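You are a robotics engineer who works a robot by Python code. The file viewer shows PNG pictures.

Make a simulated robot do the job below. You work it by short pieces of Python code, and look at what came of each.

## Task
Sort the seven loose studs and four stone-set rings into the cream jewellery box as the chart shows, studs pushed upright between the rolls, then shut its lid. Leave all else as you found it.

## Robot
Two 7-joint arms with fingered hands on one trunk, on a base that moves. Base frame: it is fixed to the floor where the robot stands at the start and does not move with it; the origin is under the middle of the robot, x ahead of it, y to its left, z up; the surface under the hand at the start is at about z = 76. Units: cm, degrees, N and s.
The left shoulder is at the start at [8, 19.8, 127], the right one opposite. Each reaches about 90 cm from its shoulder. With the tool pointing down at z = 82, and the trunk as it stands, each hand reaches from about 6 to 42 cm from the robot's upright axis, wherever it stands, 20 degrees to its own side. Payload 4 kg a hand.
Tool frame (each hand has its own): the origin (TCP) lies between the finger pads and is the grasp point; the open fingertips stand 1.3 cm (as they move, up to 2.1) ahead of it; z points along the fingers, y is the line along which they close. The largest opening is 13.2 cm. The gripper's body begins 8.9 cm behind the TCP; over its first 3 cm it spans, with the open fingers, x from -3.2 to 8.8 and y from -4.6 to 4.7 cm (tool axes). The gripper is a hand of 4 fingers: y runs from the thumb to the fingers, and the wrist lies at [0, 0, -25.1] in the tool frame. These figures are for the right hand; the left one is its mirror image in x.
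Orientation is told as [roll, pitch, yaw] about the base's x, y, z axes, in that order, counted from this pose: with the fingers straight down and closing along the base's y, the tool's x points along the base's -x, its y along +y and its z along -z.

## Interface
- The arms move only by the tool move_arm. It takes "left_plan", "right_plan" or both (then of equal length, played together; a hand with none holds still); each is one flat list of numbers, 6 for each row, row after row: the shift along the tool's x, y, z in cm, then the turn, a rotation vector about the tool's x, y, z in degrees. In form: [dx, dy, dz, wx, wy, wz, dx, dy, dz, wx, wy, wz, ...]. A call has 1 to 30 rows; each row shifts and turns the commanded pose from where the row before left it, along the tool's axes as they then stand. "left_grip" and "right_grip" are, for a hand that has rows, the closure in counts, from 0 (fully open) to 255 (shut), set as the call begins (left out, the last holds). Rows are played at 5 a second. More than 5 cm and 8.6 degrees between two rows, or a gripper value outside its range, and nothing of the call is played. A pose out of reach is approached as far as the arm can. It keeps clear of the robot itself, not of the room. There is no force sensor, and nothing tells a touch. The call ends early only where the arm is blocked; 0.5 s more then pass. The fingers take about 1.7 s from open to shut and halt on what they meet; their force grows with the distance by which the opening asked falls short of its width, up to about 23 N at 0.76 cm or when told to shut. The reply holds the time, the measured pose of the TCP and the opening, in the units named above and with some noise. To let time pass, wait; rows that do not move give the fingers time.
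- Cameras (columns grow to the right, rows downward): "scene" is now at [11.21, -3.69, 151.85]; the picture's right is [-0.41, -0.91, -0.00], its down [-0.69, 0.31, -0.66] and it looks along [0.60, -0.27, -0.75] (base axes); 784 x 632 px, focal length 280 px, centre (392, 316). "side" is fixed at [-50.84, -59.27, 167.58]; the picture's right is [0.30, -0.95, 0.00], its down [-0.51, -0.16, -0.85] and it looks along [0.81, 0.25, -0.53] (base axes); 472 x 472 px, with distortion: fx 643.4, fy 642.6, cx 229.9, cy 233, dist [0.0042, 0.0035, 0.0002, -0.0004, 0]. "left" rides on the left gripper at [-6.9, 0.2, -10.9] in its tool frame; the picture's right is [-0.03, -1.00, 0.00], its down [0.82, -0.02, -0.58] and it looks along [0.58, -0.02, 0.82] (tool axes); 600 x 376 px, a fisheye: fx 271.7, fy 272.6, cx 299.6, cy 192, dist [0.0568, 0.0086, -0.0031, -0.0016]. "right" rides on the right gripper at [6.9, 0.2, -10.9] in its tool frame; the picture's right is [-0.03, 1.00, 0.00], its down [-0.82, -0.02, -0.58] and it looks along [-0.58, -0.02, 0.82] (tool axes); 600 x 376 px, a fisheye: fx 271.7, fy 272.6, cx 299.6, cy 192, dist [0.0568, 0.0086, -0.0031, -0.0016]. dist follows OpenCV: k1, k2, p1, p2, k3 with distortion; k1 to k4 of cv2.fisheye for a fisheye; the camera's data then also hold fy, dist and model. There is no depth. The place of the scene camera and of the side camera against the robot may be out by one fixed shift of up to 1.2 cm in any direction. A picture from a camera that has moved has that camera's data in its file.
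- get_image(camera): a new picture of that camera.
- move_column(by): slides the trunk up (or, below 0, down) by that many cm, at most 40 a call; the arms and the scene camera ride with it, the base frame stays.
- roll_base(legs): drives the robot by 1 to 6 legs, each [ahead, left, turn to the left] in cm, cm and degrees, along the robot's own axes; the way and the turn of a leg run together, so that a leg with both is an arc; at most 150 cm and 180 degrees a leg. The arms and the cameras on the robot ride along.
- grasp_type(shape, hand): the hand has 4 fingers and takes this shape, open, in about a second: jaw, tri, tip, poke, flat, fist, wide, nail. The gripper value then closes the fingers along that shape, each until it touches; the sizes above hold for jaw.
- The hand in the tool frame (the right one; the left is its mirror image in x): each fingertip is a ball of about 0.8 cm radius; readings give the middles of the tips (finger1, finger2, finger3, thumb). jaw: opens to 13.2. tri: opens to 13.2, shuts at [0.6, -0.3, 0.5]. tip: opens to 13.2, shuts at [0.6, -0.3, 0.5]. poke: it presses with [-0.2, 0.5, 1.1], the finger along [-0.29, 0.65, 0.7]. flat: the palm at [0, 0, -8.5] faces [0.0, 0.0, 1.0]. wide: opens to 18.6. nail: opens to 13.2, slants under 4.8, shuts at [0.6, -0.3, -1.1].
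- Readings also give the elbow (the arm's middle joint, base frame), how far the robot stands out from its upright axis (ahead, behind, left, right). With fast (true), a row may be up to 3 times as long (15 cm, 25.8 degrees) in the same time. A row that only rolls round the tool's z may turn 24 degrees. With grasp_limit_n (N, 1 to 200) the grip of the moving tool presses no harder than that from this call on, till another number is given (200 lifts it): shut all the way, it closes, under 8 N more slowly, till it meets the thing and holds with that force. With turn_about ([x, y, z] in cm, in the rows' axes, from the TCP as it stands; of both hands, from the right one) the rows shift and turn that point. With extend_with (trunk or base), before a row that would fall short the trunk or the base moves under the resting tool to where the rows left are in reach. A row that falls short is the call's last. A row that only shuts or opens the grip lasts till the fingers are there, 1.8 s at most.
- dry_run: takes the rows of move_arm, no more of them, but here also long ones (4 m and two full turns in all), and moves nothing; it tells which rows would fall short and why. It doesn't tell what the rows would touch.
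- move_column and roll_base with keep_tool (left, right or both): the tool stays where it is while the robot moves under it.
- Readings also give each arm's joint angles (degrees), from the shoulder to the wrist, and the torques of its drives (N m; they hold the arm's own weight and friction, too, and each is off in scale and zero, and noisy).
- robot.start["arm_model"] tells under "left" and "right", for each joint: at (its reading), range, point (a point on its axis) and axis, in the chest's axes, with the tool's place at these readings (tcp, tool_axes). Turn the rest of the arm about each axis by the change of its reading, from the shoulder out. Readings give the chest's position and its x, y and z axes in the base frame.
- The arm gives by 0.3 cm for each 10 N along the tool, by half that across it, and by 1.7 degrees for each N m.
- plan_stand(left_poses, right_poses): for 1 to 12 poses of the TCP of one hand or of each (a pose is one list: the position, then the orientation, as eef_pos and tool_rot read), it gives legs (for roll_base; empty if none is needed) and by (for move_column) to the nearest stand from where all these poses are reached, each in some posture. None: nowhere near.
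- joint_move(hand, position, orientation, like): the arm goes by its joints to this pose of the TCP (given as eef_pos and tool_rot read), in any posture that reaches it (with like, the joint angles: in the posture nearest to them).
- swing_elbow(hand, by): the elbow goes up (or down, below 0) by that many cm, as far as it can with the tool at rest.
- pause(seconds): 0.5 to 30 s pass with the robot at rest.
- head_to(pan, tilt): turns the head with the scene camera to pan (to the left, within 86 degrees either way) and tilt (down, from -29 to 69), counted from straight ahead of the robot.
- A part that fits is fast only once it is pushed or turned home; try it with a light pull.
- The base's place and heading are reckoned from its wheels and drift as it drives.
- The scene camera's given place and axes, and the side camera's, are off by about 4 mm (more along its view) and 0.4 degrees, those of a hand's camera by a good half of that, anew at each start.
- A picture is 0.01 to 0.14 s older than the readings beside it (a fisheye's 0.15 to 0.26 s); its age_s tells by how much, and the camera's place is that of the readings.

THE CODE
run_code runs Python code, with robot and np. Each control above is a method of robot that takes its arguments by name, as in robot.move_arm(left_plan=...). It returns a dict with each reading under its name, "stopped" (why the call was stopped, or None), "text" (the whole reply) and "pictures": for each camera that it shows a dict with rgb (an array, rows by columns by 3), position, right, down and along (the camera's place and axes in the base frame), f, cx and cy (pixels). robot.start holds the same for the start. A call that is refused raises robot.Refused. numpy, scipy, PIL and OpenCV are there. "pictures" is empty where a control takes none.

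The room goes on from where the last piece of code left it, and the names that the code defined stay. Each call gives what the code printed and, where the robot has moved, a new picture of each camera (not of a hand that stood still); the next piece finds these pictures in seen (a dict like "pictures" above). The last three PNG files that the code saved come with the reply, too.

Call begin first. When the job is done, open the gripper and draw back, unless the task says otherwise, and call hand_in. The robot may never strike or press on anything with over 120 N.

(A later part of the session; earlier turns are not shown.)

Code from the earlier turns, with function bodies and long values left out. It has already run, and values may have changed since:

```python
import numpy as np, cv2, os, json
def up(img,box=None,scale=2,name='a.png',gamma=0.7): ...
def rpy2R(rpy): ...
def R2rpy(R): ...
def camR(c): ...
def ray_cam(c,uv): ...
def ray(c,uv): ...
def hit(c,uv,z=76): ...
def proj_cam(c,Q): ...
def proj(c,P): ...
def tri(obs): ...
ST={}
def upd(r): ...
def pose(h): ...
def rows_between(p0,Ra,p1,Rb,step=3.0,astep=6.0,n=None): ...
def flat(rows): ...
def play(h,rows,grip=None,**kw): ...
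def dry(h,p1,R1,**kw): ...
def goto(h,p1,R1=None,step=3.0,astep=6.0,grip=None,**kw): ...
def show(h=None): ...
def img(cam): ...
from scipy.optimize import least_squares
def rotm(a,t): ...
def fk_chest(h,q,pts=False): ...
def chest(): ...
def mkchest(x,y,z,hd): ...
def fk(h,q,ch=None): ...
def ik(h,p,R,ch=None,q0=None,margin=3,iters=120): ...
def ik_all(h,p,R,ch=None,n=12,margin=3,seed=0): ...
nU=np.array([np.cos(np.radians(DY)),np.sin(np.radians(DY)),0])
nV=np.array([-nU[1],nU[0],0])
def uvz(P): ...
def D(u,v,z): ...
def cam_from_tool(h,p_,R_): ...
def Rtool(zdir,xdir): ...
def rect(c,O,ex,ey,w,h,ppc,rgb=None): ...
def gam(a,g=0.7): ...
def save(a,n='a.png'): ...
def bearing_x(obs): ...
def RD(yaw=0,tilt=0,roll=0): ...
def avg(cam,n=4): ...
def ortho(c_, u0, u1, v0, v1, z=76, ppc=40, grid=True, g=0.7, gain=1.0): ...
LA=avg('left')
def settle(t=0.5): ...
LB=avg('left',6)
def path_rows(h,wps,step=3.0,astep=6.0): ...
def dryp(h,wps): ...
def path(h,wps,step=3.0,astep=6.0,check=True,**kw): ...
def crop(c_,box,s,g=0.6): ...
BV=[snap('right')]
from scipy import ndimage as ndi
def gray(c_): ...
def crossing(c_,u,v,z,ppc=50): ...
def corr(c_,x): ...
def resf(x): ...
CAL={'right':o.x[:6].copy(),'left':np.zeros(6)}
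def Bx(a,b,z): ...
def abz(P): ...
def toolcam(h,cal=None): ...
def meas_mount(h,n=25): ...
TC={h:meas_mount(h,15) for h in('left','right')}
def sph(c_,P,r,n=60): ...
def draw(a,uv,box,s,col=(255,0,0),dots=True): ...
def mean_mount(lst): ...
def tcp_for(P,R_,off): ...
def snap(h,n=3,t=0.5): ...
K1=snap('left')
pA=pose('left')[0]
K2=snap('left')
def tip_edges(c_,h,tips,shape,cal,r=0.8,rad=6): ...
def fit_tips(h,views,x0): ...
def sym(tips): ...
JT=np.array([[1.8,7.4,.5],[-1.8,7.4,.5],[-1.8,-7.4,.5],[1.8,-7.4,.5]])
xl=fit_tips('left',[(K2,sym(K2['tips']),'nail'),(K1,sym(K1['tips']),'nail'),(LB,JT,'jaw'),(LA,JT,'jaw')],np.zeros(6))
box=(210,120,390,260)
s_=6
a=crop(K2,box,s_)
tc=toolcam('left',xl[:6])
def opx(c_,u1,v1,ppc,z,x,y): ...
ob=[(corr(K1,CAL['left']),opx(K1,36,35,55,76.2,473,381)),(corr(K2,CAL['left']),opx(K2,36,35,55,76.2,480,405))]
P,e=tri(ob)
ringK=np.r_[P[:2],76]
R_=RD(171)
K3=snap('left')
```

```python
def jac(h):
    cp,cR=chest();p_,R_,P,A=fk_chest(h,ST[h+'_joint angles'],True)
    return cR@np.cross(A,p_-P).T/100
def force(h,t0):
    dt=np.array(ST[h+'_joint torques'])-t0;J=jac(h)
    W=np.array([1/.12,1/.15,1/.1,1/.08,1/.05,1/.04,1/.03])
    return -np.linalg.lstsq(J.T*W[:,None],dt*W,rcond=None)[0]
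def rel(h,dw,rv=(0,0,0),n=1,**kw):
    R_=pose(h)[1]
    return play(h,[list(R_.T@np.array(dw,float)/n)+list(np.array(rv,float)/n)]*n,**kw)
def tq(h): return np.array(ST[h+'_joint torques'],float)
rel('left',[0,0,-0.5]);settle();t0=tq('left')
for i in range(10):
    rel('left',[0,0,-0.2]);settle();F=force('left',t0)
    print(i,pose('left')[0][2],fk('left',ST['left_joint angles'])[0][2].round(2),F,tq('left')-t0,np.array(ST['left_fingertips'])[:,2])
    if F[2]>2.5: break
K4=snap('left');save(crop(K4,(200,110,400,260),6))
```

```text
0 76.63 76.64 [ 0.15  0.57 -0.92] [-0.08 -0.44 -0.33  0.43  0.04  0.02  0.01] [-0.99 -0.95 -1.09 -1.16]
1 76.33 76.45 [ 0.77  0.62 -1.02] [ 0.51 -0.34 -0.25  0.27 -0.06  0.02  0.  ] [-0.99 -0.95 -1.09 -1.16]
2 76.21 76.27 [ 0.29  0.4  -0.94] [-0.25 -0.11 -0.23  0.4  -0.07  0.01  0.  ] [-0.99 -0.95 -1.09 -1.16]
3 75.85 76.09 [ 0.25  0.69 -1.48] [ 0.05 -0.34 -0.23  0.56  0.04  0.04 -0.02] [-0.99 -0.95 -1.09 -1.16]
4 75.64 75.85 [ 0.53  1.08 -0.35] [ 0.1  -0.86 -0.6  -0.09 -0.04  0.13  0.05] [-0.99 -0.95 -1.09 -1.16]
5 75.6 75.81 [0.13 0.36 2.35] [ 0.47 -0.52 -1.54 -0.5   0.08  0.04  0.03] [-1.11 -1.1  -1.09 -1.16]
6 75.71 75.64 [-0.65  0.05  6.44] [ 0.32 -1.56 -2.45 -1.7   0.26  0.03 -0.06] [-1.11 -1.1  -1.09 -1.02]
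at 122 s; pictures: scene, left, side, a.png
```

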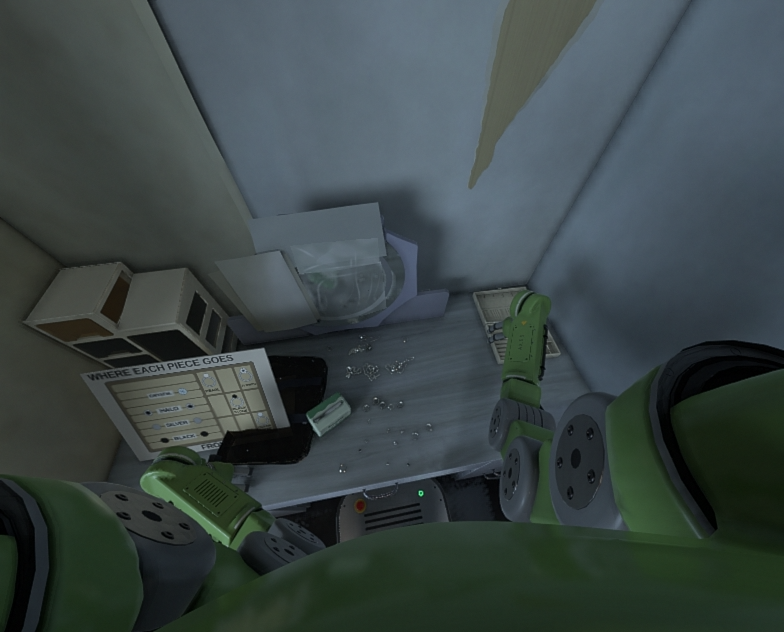

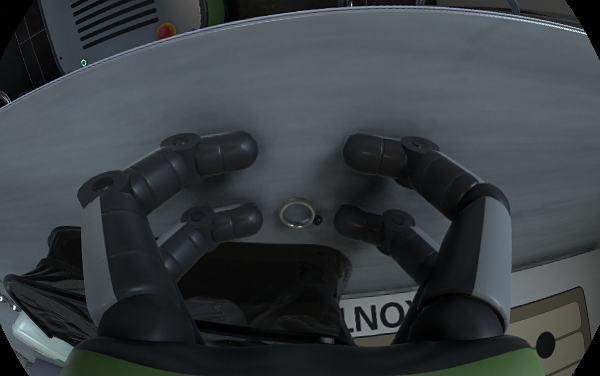

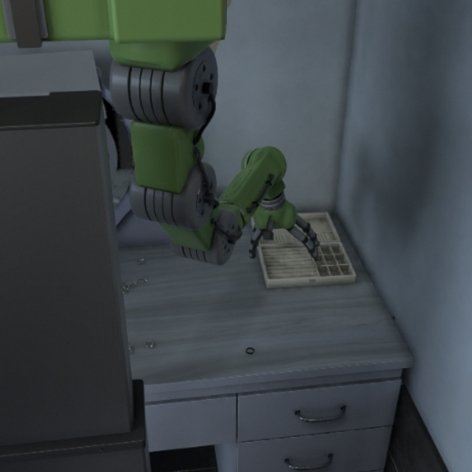

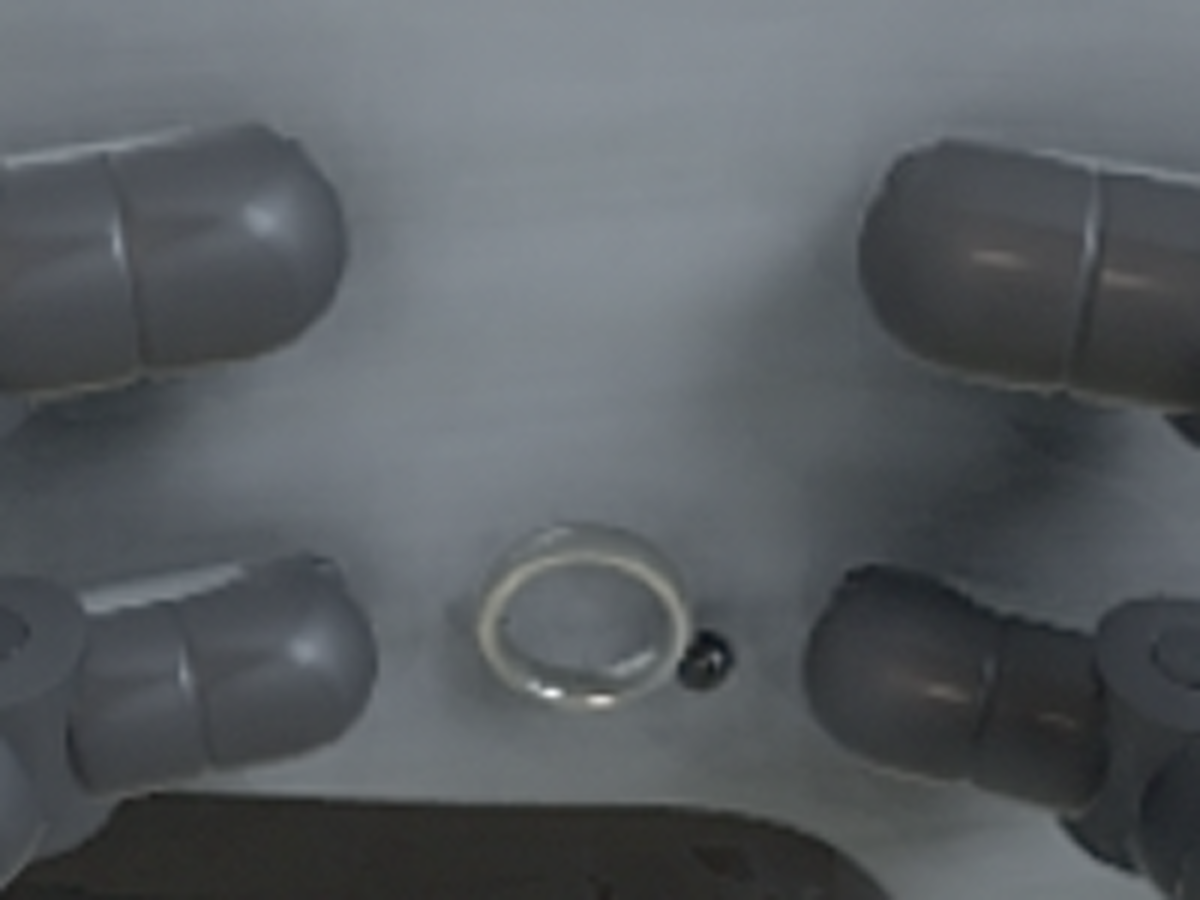

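```python
def thit(h,uv,z):
    return hit(toolcam(h),uv,z)
def cpx(box,s,x,y): return np.array([box[0]+(x+.5)/s-.5,box[1]+(y+.5)/s-.5])
print(thit('left',cpx((200,110),6,581,618),-0.25),thit('left',cpx((200,110),6,706,660),-0.3))
rel('left',[0,0,0.2]);settle();print(force('left',t0))
r=play('left',[[0]*6],grip=255,grasp_limit_n=5);settle(1.0);print(ST['left_width'],ST['left_fingertips'],force('left',t0))
K5=snap('left');save(crop(K5,(200,110,400,260),6))
```

```text
[ 2.04  0.08 -0.25] [ 2.44 -0.99 -0.3 ]
[-0.25 -0.04  4.4 ]
0.49 [[-1.78, 0.5, -1.17], [1.82, 1.5, -1.13], [1.87, -1.48, -1.1], [-1.83, -0.78, -1.04]] [0.34 1.13 3.39]
at 125 s; pictures: scene, left, side, a.png
```

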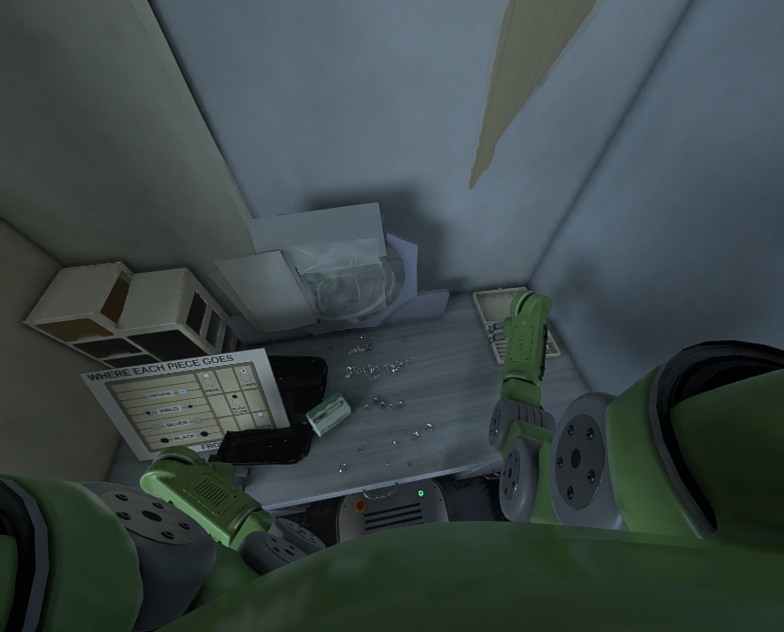

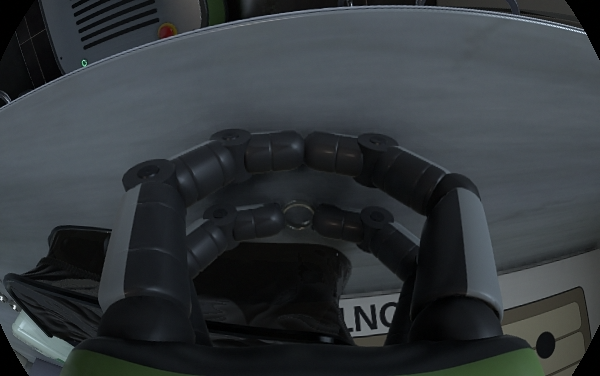

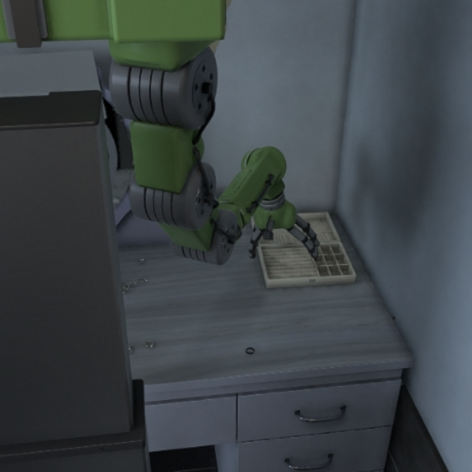

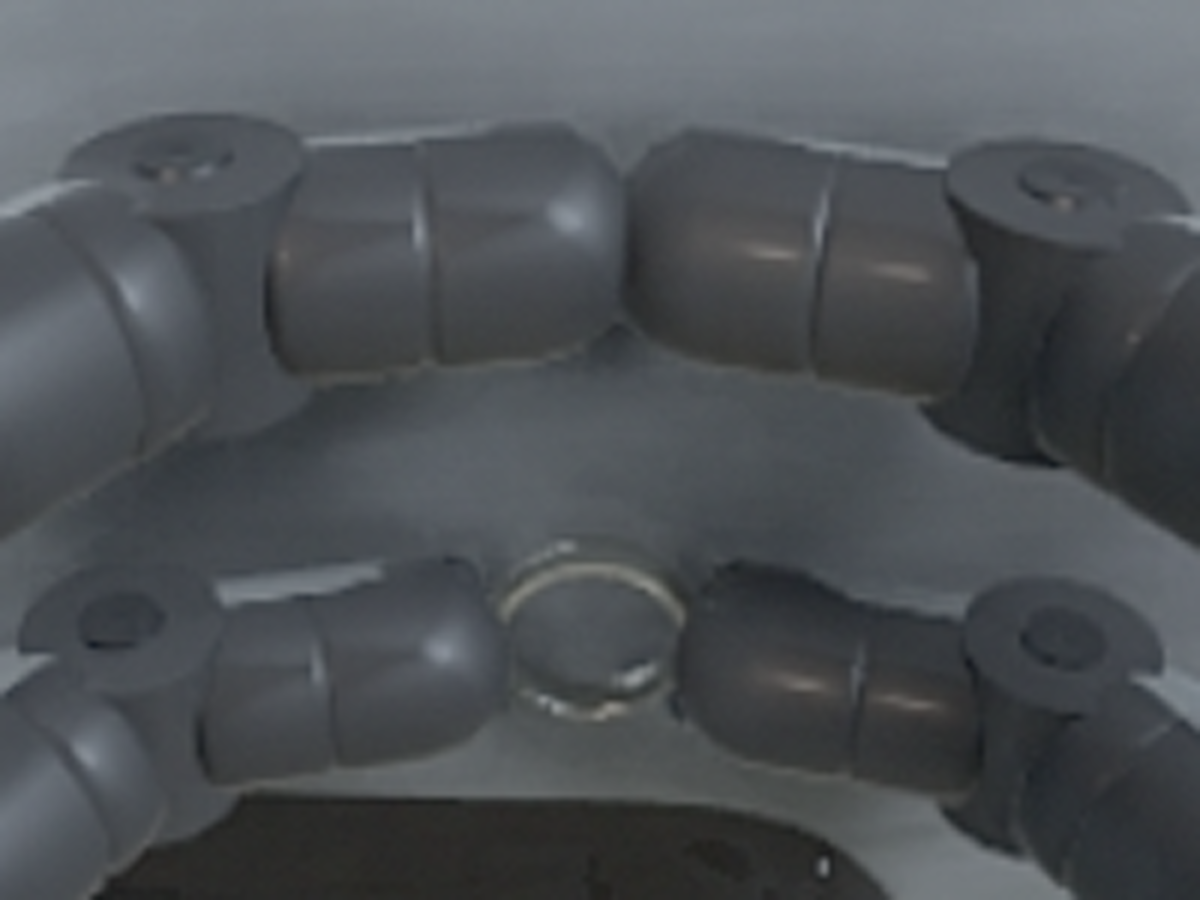

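```python
rel('left',[0,0,1.8],n=3)
K6=snap('left');print(ST['left_width'],ST['left_fingertips']);save(crop(K6,(240,170,360,250),8))
```

```text
0.33 [[-1.73, 0.39, -1.05], [1.76, 1.48, -1.1], [1.79, -1.35, -1.2], [-1.83, -0.78, -1.04]]
at 127 s; pictures: scene, left, side, a.png
```

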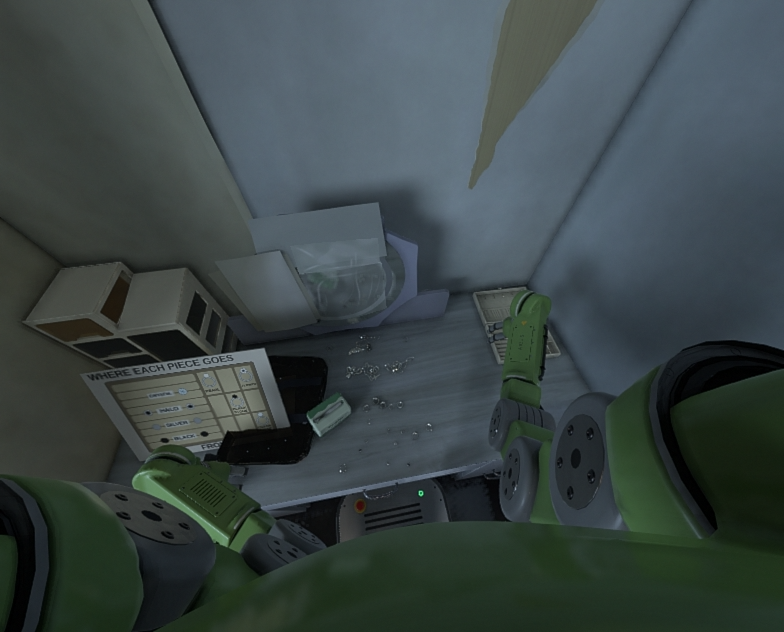

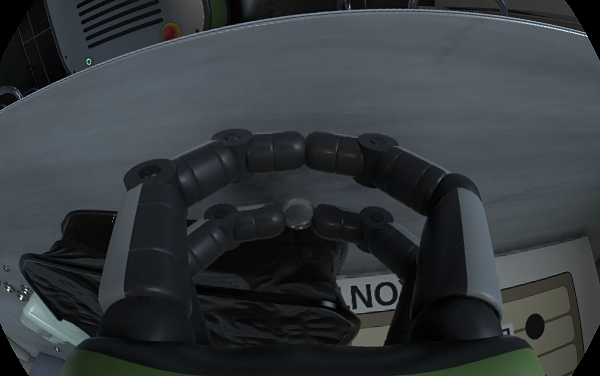

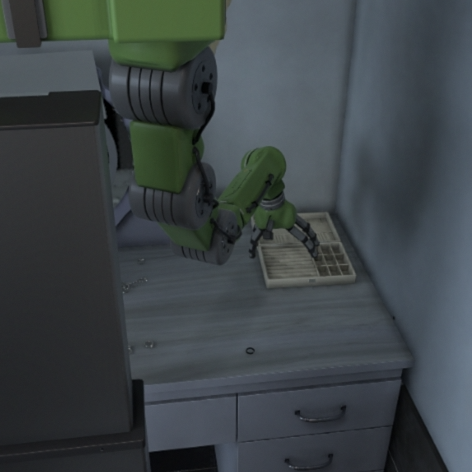

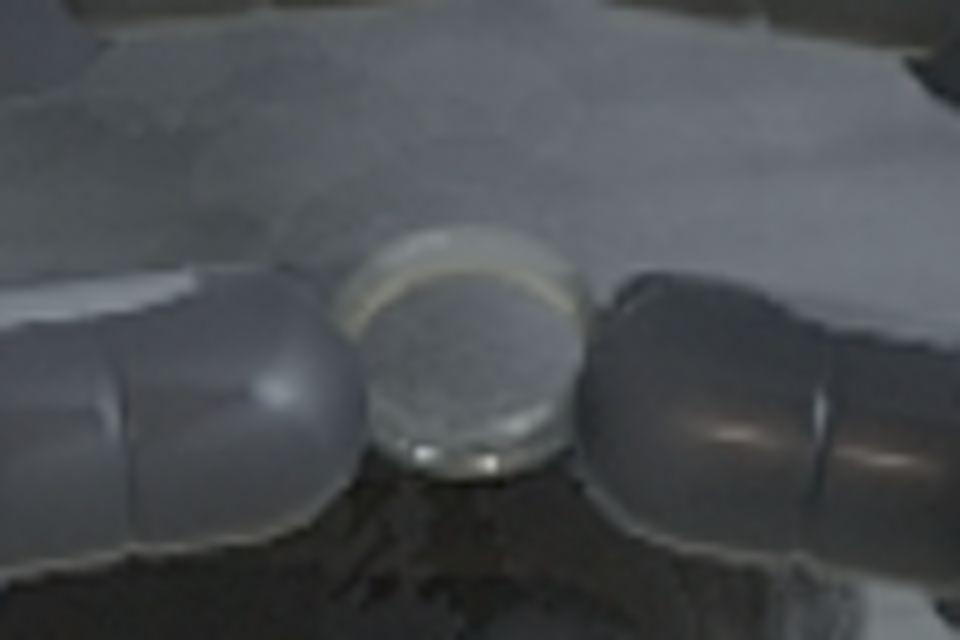

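```python
path('right',[(D(45,-62,92),RD(0,0))])
p0=pose('left')[0]
w=[(p0+[0,0,3]-0.5*nU,RD(171)),(p0+[0,0,13]-0.5*nU,RD(171)),(D(33,25,91),RD(165)),(D(39,14,92),RD(150)),(D(40,-2,92),RD(120)),(D(38,-30,90),RD(90))]
print(dryp('left',w))
path('left',w,step=2)
K7=snap('left');print(ST['left_width'],ST['left_fingertips']);show();print(ST['chest position'])
```

```text
every row is in reach
0.32 [[-1.73, 0.39, -1.05], [1.76, 1.48, -1.1], [1.79, -1.35, -1.2], [-1.83, -0.78, -1.04]]
left [46.85, -11.45, 90.1] [0.1, -0.2, 115.1] w 0.32 q [-52.8, 4.4, 29.4, 71.5, 130.7, 133.4, 4.0] elb [20.26, 2.81, 110.8]
right [67.14, -37.1, 91.9] [0.3, -0.4, 25.2] w 13.17 q [38.8, -1.3, 42.6, 64.5, 130.8, 133.9, 1.1] elb [37.21, -29.51, 112.1]
[9.15, -12.01, 139.38]
at 139 s; pictures: scene, right, left, side
```

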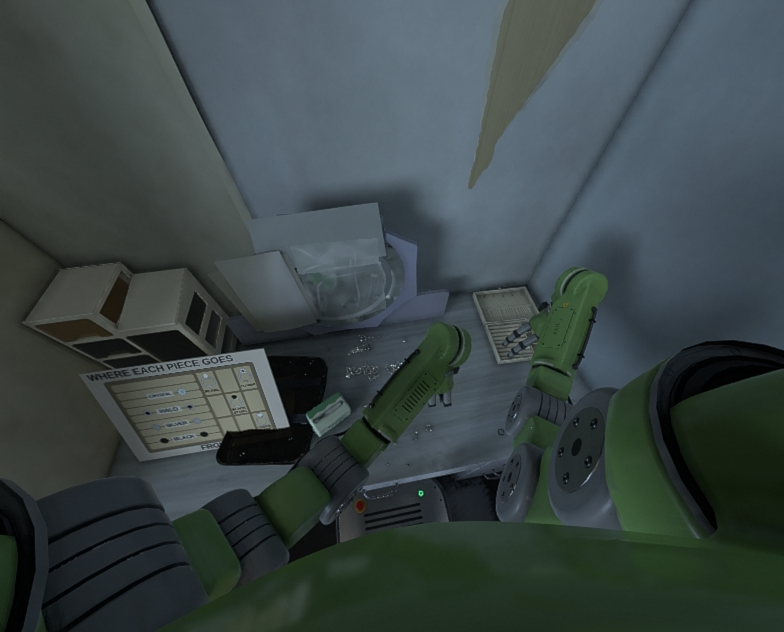

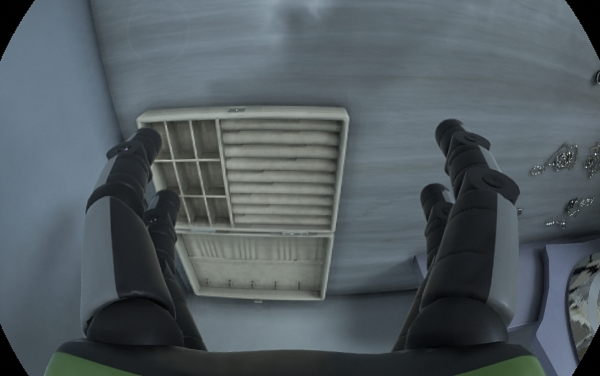

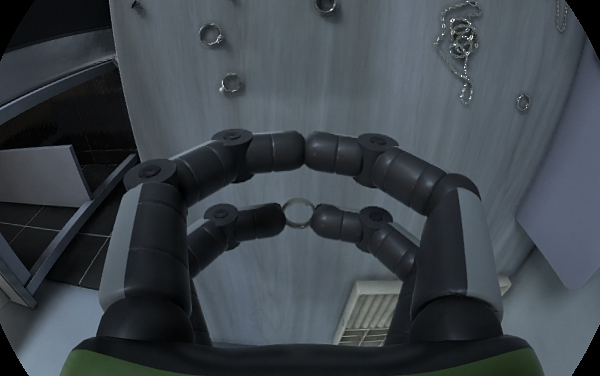

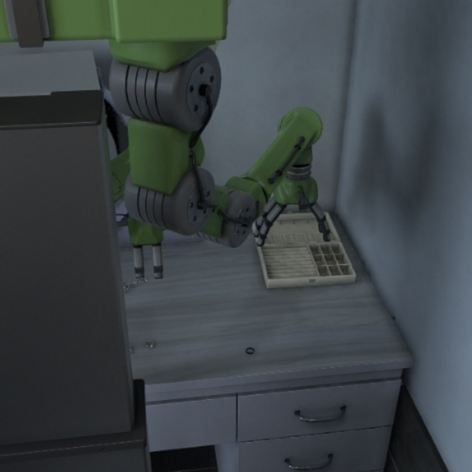

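```python
def touch(h,d,maxd,step=0.15,thr=2.0,verbose=True):
    d=np.array(d,float);d/=np.linalg.norm(d)
    rel(h,d*step);settle();ts=[tq(h)];t0=ts[0];log=[]
    for i in range(int(maxd/step)):
        rel(h,d*step);settle();F=force(h,t0);f=-F@d;log.append((round(pose(h)[0][2],2),round(f,1)))
        if f>thr: break
        if f<0.7: ts.append(tq(h));t0=np.mean(ts[-4:],0)
    if verbose: print('touch',' '.join('%.2f:%.1f'%x for x in log))
    return f,t0
R_=RD(90)
path('left',[(tcp_for(D(37,-38,79),R_,[1.8,0,-0.3]),R_),(tcp_for(D(37,-38,77),R_,[1.8,0,-0.3]),R_)],step=2);settle()
f,t0=touch('left',[0,0,-1],1.5,0.15,1.5)
play('left',[[0]*6],grip=195);settle()
K8=snap('left')
rel('left',[0,0,3],n=4);K9=snap('left')
save(np.hstack([crop(K8,(240,160,360,250),5),crop(K9,(240,160,360,250),5)]))
```

```text
touch 76.13:0.4 75.92:0.1 75.84:2.2
at 149 s; pictures: scene, left, side, a.png
```

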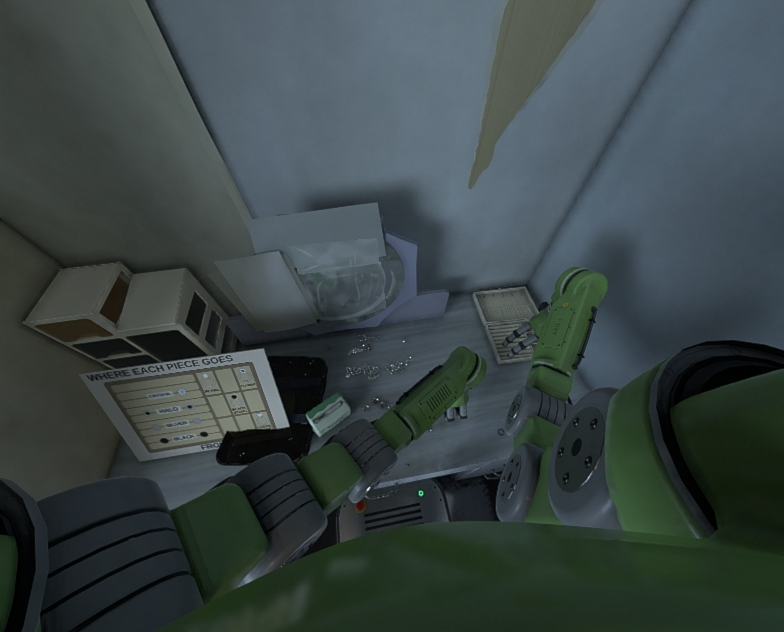

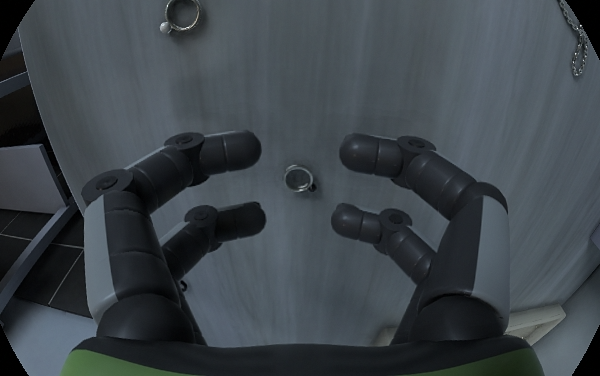

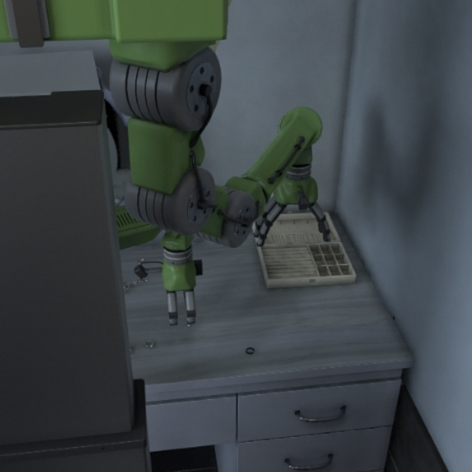

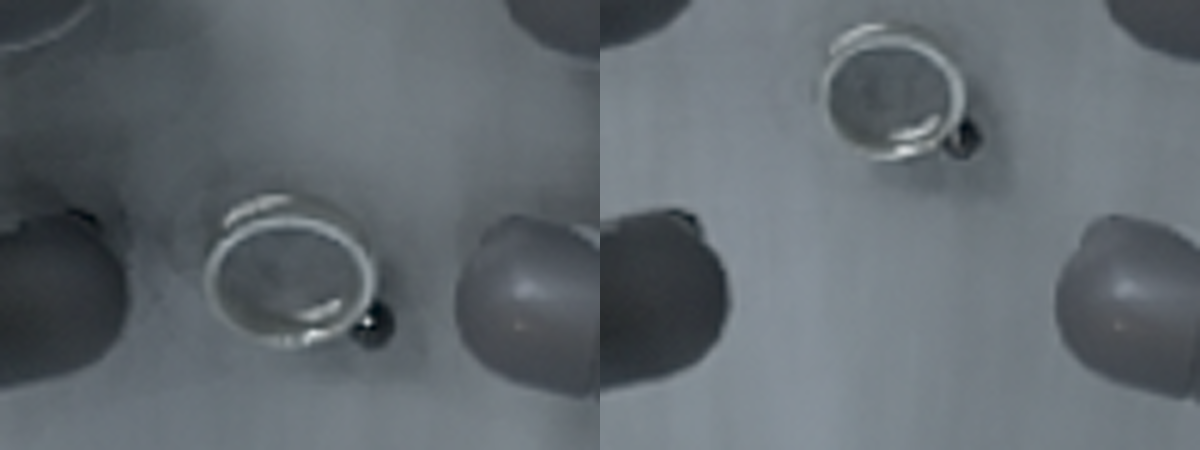

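```python
rel('left',[0,0,9],n=4)
upd(robot.grasp_type(shape='jaw',hand='left'))
upd(robot.grasp_type(shape='nail',hand='right'))
path('left',[(D(40,-28,90),RD(0,20)),(D(40,-34,88),RD(-90,80))],astep=8)
RB=RD(90,40);obj=D(40,-45,92)
path('right',[(D(42,-54,93),RD(45,20)),(tcp_for(obj,RB,[-1.8,0,-0.7]),RB)],astep=8,grip=235)
O1=snap('left');show();print(ST['chest position'])
save(crop(O1,(150,0,450,250),4))
```

```text
DRY: left hand would fall short: row 11, 12, 13, 14 (row 11: joint 5 at its end (1 is at the shoulder); short by 0.8 cm and 14.0 degrees; another posture of the arm reaches the last pose; with extend_with the robot looks for a place from which the rows are in reach)
Traceback (most recent call last):
  File "code39", line 5, in <module>
    path('left',[(D(40,-28,90),RD(0,20)),(D(40,-34,88),RD(-90,80))],astep=8)
    ~~~~^^^^^^^^^^^^^^^^^^^^^^^^^^^^^^^^^^^^^^^^^^^^^^^^^^^^^^^^^^^^^^^^^^^^
  File "code18", line 16, in path
    print('DRY:',t);raise RuntimeError('unreachable')
                    ^^^^^^^^^^^^^^^^^^^^^^^^^^^^^^^^^
RuntimeError: unreachable
at 152 s; pictures: scene, left, side
```

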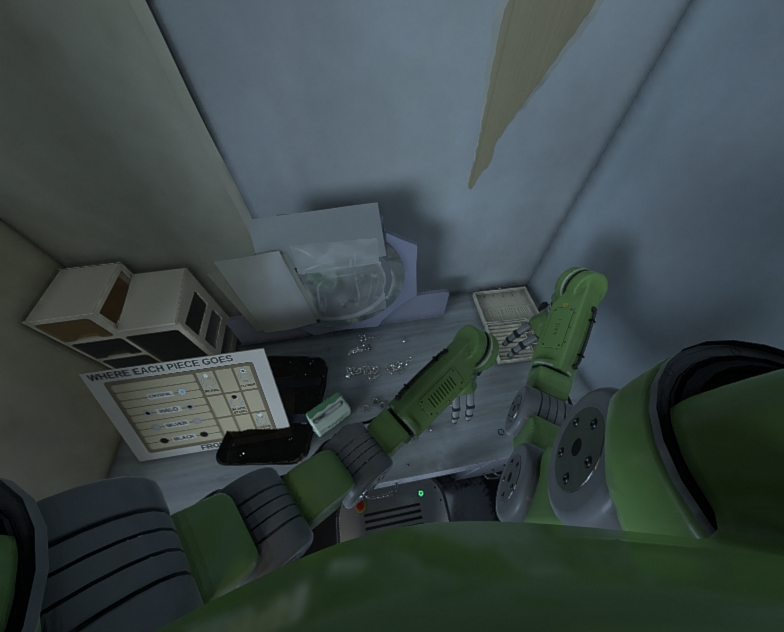

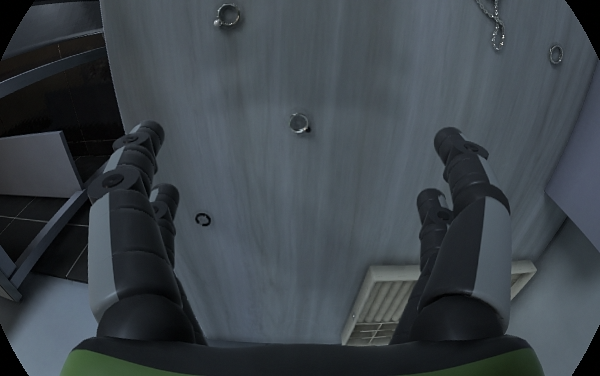

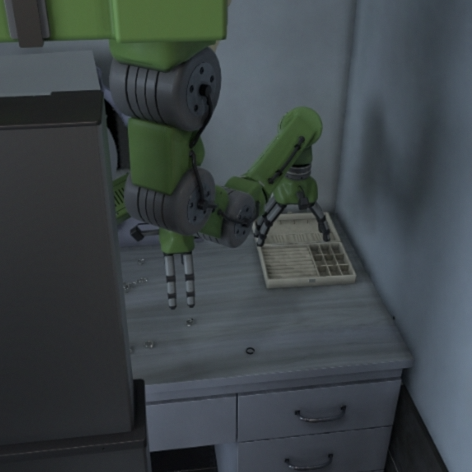

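```python
def sols(h,p_,R_,ch=None,n=16,verbose=True):
    S=ik_all(h,p_,R_,ch,n);cp,cR=ch or chest();out=[]
    for q in S:
        P=fk_chest(h,q,True)[2];out.append((q,cp+cR@P[3]))
    out.sort(key=lambda a:(np.sign(a[0][5]),a[1][2]))
    if verbose:
        last=None
        for q,e in out:
            if last is None or np.abs(q-last).max()>25: print('  ',q.round(0),'elbow',uvz(e).round(0));last=q
    return out
for nm,P,R_ in [('obs80',D(40,-34,88),RD(-90,80)),('obs70 y-60',D(40,-34,88),RD(-60,70)),('obs y-110',D(40,-34,88),RD(-110,70))]:
    print(nm);sols('left',P,R_)
show()
```

```text
obs80
   [-26.  13. -23.  80. 109. -73.   4.] elbow [ 15.   3. 106.]
   [-26.  -9.  26.  50. 111. -73.  -1.] elbow [ 16.   3. 108.]
   [-26. -15.  54.  18. 117. -74. -12.] elbow [ 19.   1. 112.]
   [ -26.   10.  -17.   78. -112.   73.  143.] elbow [ 15.   3. 106.]
obs70 y-60
   [-47.  -1. -23. 104.  55. -18.  40.] elbow [  8.   8. 106.]
   [-47. -25.  24.  77.  64. -16.  30.] elbow [  9.   8. 107.]
   [-47. -40.  63.  43. 112. -14. -20.] elbow [ 10.   6. 112.]
   [-47. -43.  82.  19. 141. -20. -47.] elbow [ 12.   4. 116.]
   [ -47.   -6.  -14.   99. -135.   18. -148.] elbow [  8.   8. 106.]
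   [ -47.  -19.   12.   85. -130.   17. -152.] elbow [  9.   8. 106.]
obs y-110
   [-24.  26. -23.  72. 101. -97.  17.] elbow [ 22.   0. 108.]
   [-24.   5.  25.  42. 101. -95.  12.] elbow [ 23.  -0. 110.]
   [ -24.   19.   -8.   65. -138.   97.  138.] elbow [ 22.   0. 108.]
left [48.84, -17.12, 87.95] [-0.1, 0.1, 115.1] w 13.11 q [-57.7, 16.6, 20.6, 61.7, 137.8, 122.2, 15.9] elb [22.74, -0.11, 112.06]
right [67.13, -37.09, 91.91] [0.3, -0.4, 25.2] w 13.17 q [38.8, -1.3, 42.6, 64.6, 130.8, 134.0, 1.1] elb [37.38, -29.56, 112.26]
at 152 s; pictures: none, as the robot has not moved
```

```python
def handpts(h,w=8.2):
    sg=1 if h=='right' else -1
    pts=[[x,y,z] for x in(-2.8,2.8) for y,z in((w,1.3),(-w,1.3),(6.5,-4),(-6.5,-4))]+[[sg*x,y,z] for x in(-3.2,8.8) for y in(-4.7,4.7) for z in(-8.9,-13)]+[[x,y,-25] for x in(-6,6) for y in(-6,6)]
    return np.array(pts,float)
def jpath(h,q1,n=12):
    q0=np.array(ST[h+'_joint angles']);lo=np.full(3,1e9);hi=-lo
    for t in np.linspace(0,1,n):
        p_,R_=fk(h,q0+t*(np.array(q1)-q0));U=uvz(p_+handpts(h)@R_.T);lo=np.minimum(lo,U.min(0));hi=np.maximum(hi,U.max(0))
    return lo,hi
def jmove(h,p_,R_,like):
    r=upd(robot.joint_move(hand=h,position=[float(x) for x in p_],orientation=[float(x) for x in R2rpy(R_)],like=[float(x) for x in like]));show(h);return r
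path('left',[(D(40,-25,96),RD(70,0))])
Pl,Rl_=D(40,-30,95),RD(-90,80)
q,e=ik('left',Pl,Rl_,q0=[-26,-9,26,50,111,-73,-1]);print(q,e,jpath('left',q))
jmove('left',Pl,Rl_,q)
RB=RD(90,40);obj=D(40,-45,95)
path('right',[(D(42,-54,95),RD(45,20)),(tcp_for(obj,RB,[-1.8,0,-0.7]),RB)],astep=8,grip=235)
O1=snap('left');show();print(ST['chest position'])
```

```text
[-19.57 -22.93  38.33  63.97 106.57 -81.41  15.69] 8.84817111893066e-05 (array([ 31.25, -35.79,  90.74]), array([ 70.24,  -4.34, 121.59]))
left [48.9, -10.27, 94.96] [-0.1, -79.9, -64.7] w 13.11 q [-19.5, -21.6, 34.4, 67.2, 106.3, -81.3, 16.3] elb [8.76, 9.41, 108.15]
left [48.9, -10.28, 94.97] [-0.2, -80.0, -64.6] w 13.11 q [-19.5, -21.5, 34.5, 67.1, 106.3, -81.3, 16.3] elb [8.94, 9.63, 108.59]
right [55.59, -24.8, 93.53] [0.2, -40.0, 114.8] w 1.0 q [43.5, -20.3, 70.4, 41.2, 139.6, 161.6, -107.4] elb [33.2, -29.33, 115.89]
[9.0, -11.89, 139.58]
at 162 s; pictures: scene, right, left, side
```

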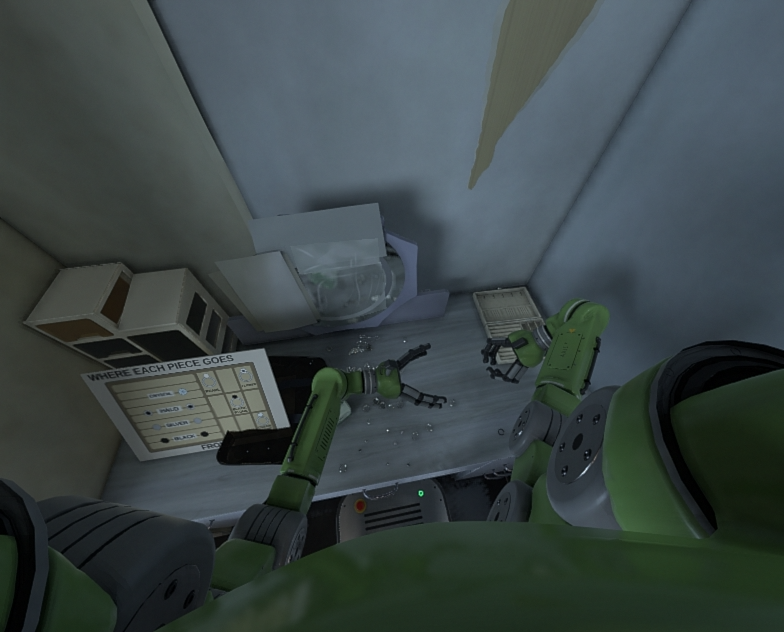

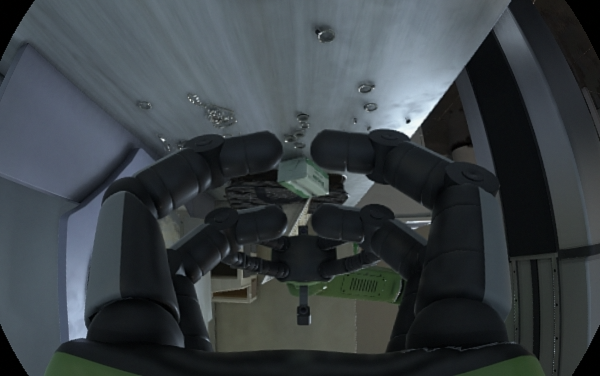

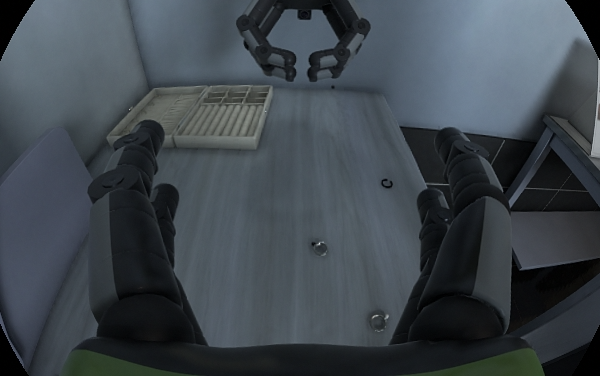

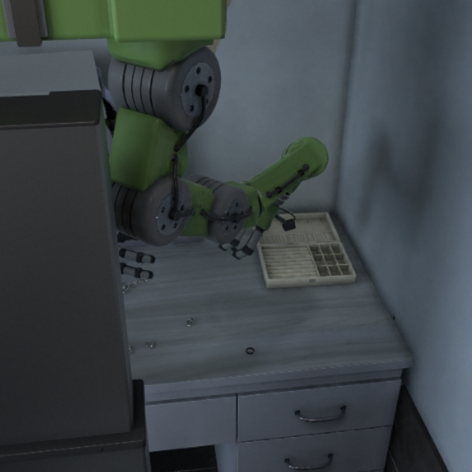

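```python
def tcp_for_cam(h,campos,R_): return np.array(campos)-R_@TC[h][0]
RB=RD(90,25)
path('right',[(tcp_for(obj,RB,[-1.8,0,-0.7]),RB)])
cpos=obj+9*(np.cos(np.radians(25))*nV+np.array([0,0,np.sin(np.radians(25))]))
Pl=tcp_for_cam('left',cpos,Rl_);print(uvz(Pl))
path('left',[(Pl+10*nV,Rl_),(Pl,Rl_)],step=2)
O1=snap('left',6);show();print(ST['right_fingertips'])
c_=O1;Rr_=pose('right')[1];pr=pose('right')[0]
a=gam(rect(c_,pr+Rr_@np.array([-1.8,5,-4.5]),-Rr_[:,1],Rr_[:,2],10,6,130),0.55).copy()
save(a)
```

```text
[ 39.81 -46.37  90.13]
left [55.72, -25.17, 90.11] [-1.0, -80.0, -64.4] w 13.11 q [-42.7, 5.7, 18.6, 45.3, 110.0, -54.5, -4.2] elb [19.06, 5.75, 108.49]
right [55.76, -25.19, 93.55] [-0.1, -24.9, 115.1] w 1.0 q [37.7, -29.6, 72.8, 56.8, 138.1, 151.7, -94.8] elb [29.99, -28.02, 114.74]
[[1.85, 1.29, -1.13], [-1.8, 1.28, -1.14], [-1.8, -1.22, -1.11], [1.73, -1.31, -1.08]]
at 167 s; pictures: scene, right, left, side, a.png
```

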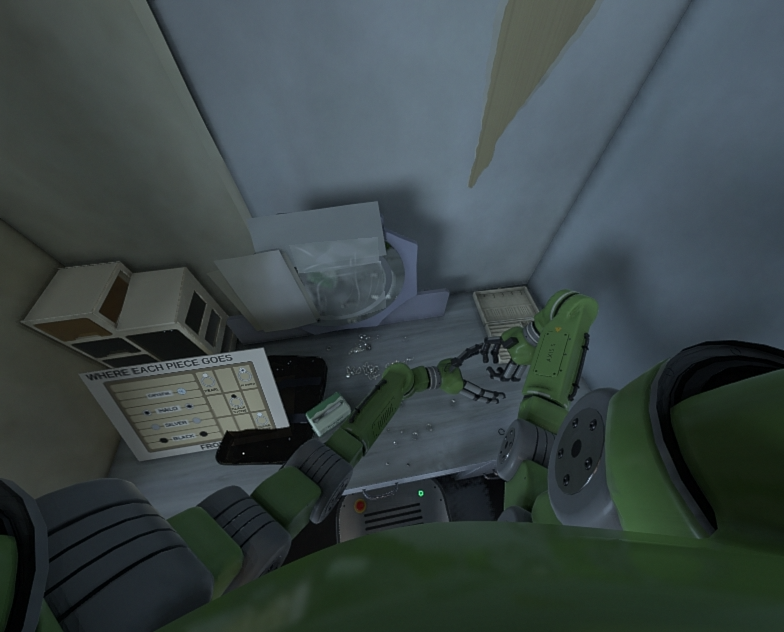

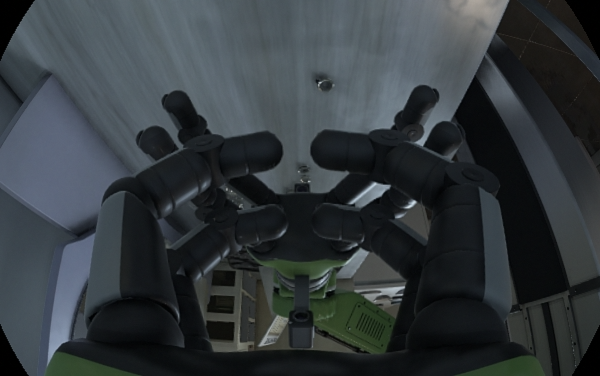

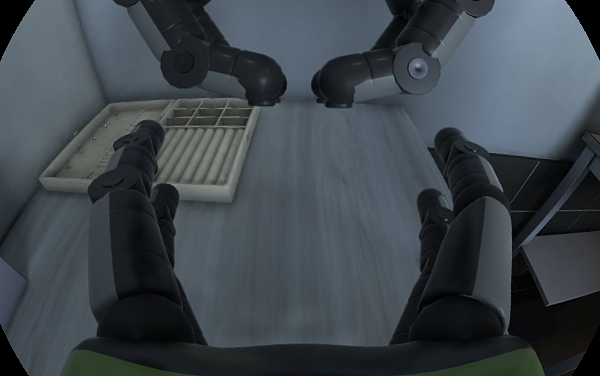

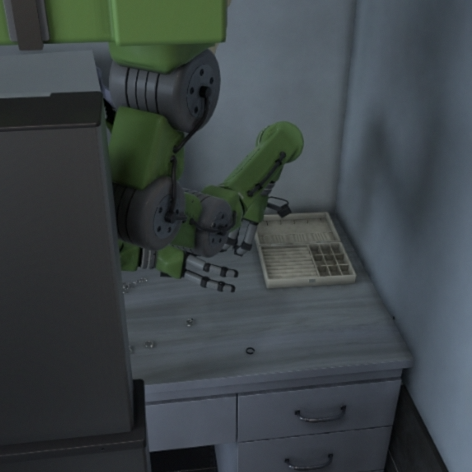

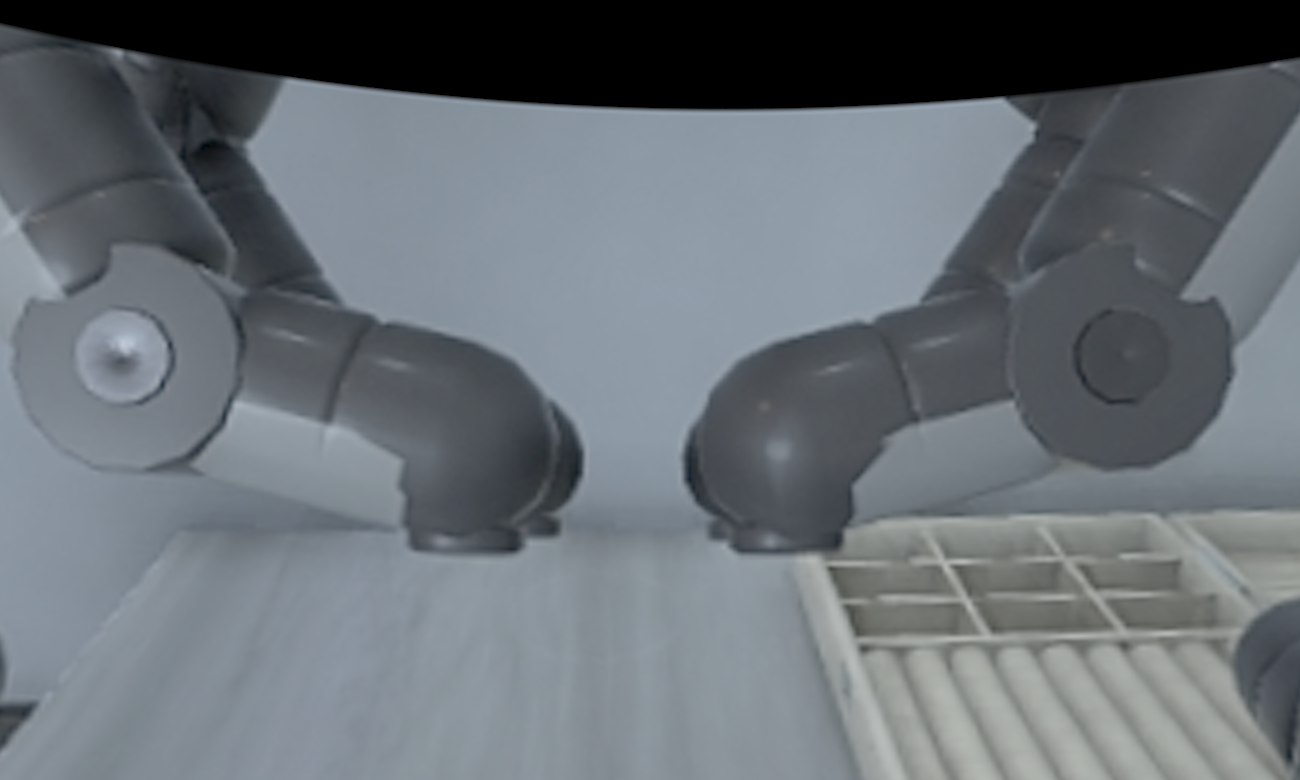

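```python
RT=snap('right');xr2=fit_tips('right',[(BV[0],JT,'jaw'),(BV[2],JT,'jaw'),(BV[3],JT,'jaw'),(RT,sym(RT['tips']),'nail')],CAL['right'])
path('left',[(D(40,-32,91),Rl_),(D(42,-20,102),Rl_),(D(42,3,108),RD(-60,80))])
TZ=76.0
PA=np.array([1.8,0,-0.25]);PB=np.array([-1.8,0,-0.25])
R_=RD(0)
path('right',[(tcp_for(D(37,-38.2,86),R_,PA),R_),(tcp_for(D(37,-38.2,79),R_,PA),R_)],astep=8,grip=195)
c1=snap('right');show();print(ST['chest position'])
save(ortho(c1,33,41,-43,-34,76.2,80))
```

```text
right [ 0.09  0.18  0.29  0.2  -0.05  0.16  0.74] 588 rms cm 0.037
STOPPED: stopped in row 19 (left hand): the arm was blocked (arm near the robot's body); the commanded pose is now the measured one
left [38.83, 14.93, 106.61] [0.1, -79.8, -42.9] w 13.11 q [35.5, -41.6, 50.2, 90.3, 129.5, -131.3, 54.5] elb [5.62, 5.12, 110.06]
right [51.44, -18.32, 78.86] [0.0, 0.0, 24.8] w 2.91 q [7.5, -25.0, 29.0, 87.4, 143.7, 111.4, 46.1] elb [22.38, -27.15, 107.05]
[8.85, -11.73, 138.61]
at 175 s; pictures: scene, right, left, side, a.png
```

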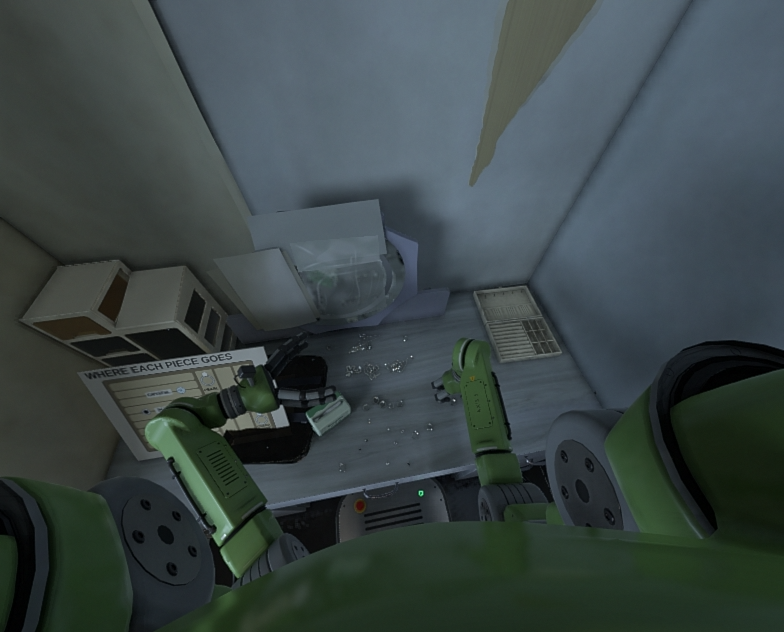

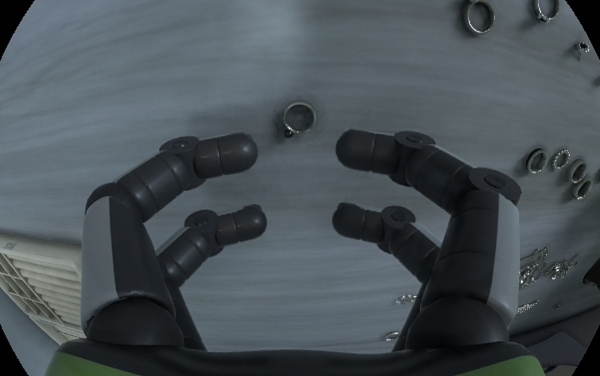

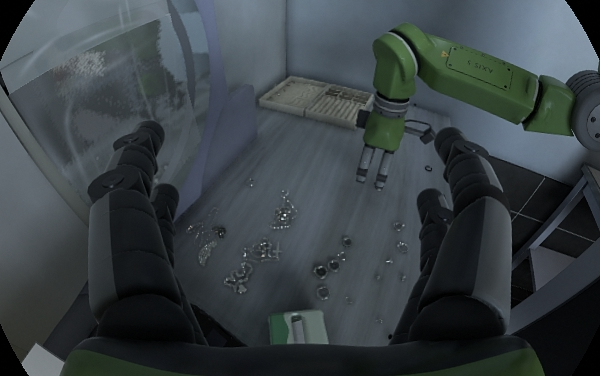

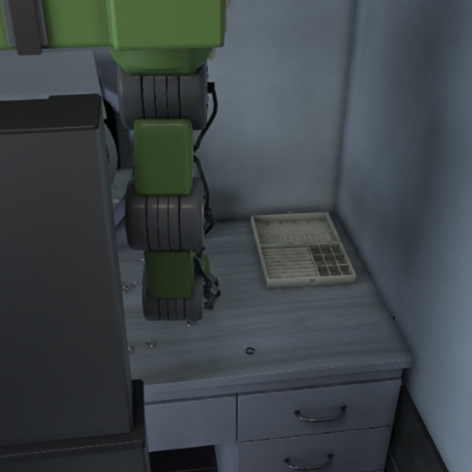

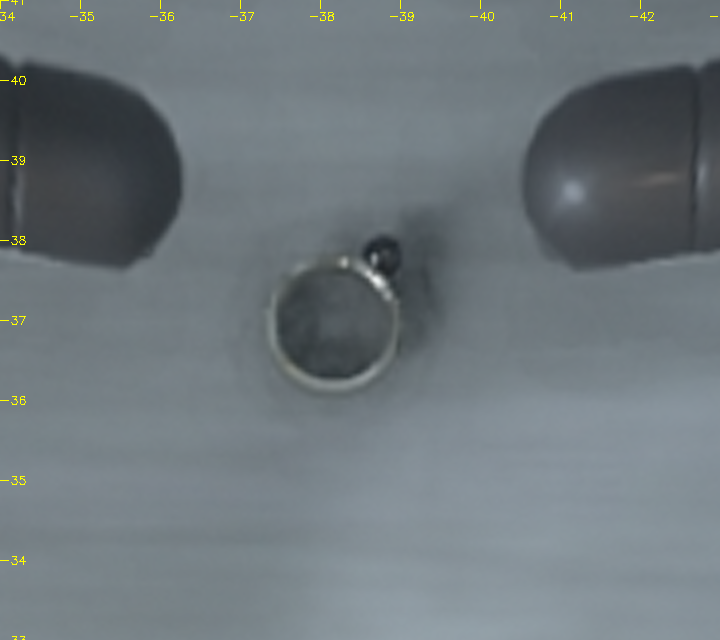

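```python
xr2=fit_tips('right',[(BV[0],JT,'jaw'),(BV[2],JT,'jaw'),(c1,sym(c1['tips']),'nail'),(c1,sym(c1['tips']),'nail')],CAL['right'])
def tool_pt(c_,h,uv,zw):
    # pixel -> point on the plane z=zw, as an offset in the tool frame (height of the tool from its readings)
    tc=toolcam(h);d=ray(tc,uv)[0];R_=c_['tR']
    zc=0.5*(c_['position'][2]+(c_['tp']+R_@tc['position'])[2])
    return tc['position']+d*(zw-zc)/(R_@d)[2]
def grab(h,off,P,R_,g,force_n=5,lift=2.0):
    goto(h,tcp_for(np.r_[P[:2],TZ+0.75],R_,off),R_,step=1,grip=g);settle()
    f,t0=touch(h,[0,0,-1],1.5,0.15,1.5)
    ca=snap(h,2)
    play(h,[[0]*6],grip=255,grasp_limit_n=force_n);settle(1.0);cb=snap(h,2);print('shut',cb['tips'].tolist())
    rel(h,[0,0,lift],n=4);cc=snap(h,3);print('lifted',cc['tips'].tolist())
    return ca,cb,cc
BOXA=(235,105,365,185);BOXB=(235,170,365,250)
G=grab('right',PA,D(36.95,-38.17,0),RD(0),195)
save(np.hstack([crop(c_,BOXA,4) for c_ in G]))
```

```text
right [ 0.08  0.15  0.36  0.18 -0.02  0.19  0.77] 551 rms cm 0.028
touch 76.04:0.5 76.00:0.3 75.86:0.3 75.73:1.0 75.70:2.4
shut [[1.83, 1.43, -1.12], [-1.7, 0.61, -1.2], [-1.78, -0.56, -1.16], [1.76, -1.46, -1.12]]
lifted [[1.78, 1.27, -0.98], [-1.7, 0.61, -1.2], [-1.82, -0.61, -1.09], [1.88, -1.47, -0.98]]
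at 187 s; pictures: scene, right, side, a.png
```

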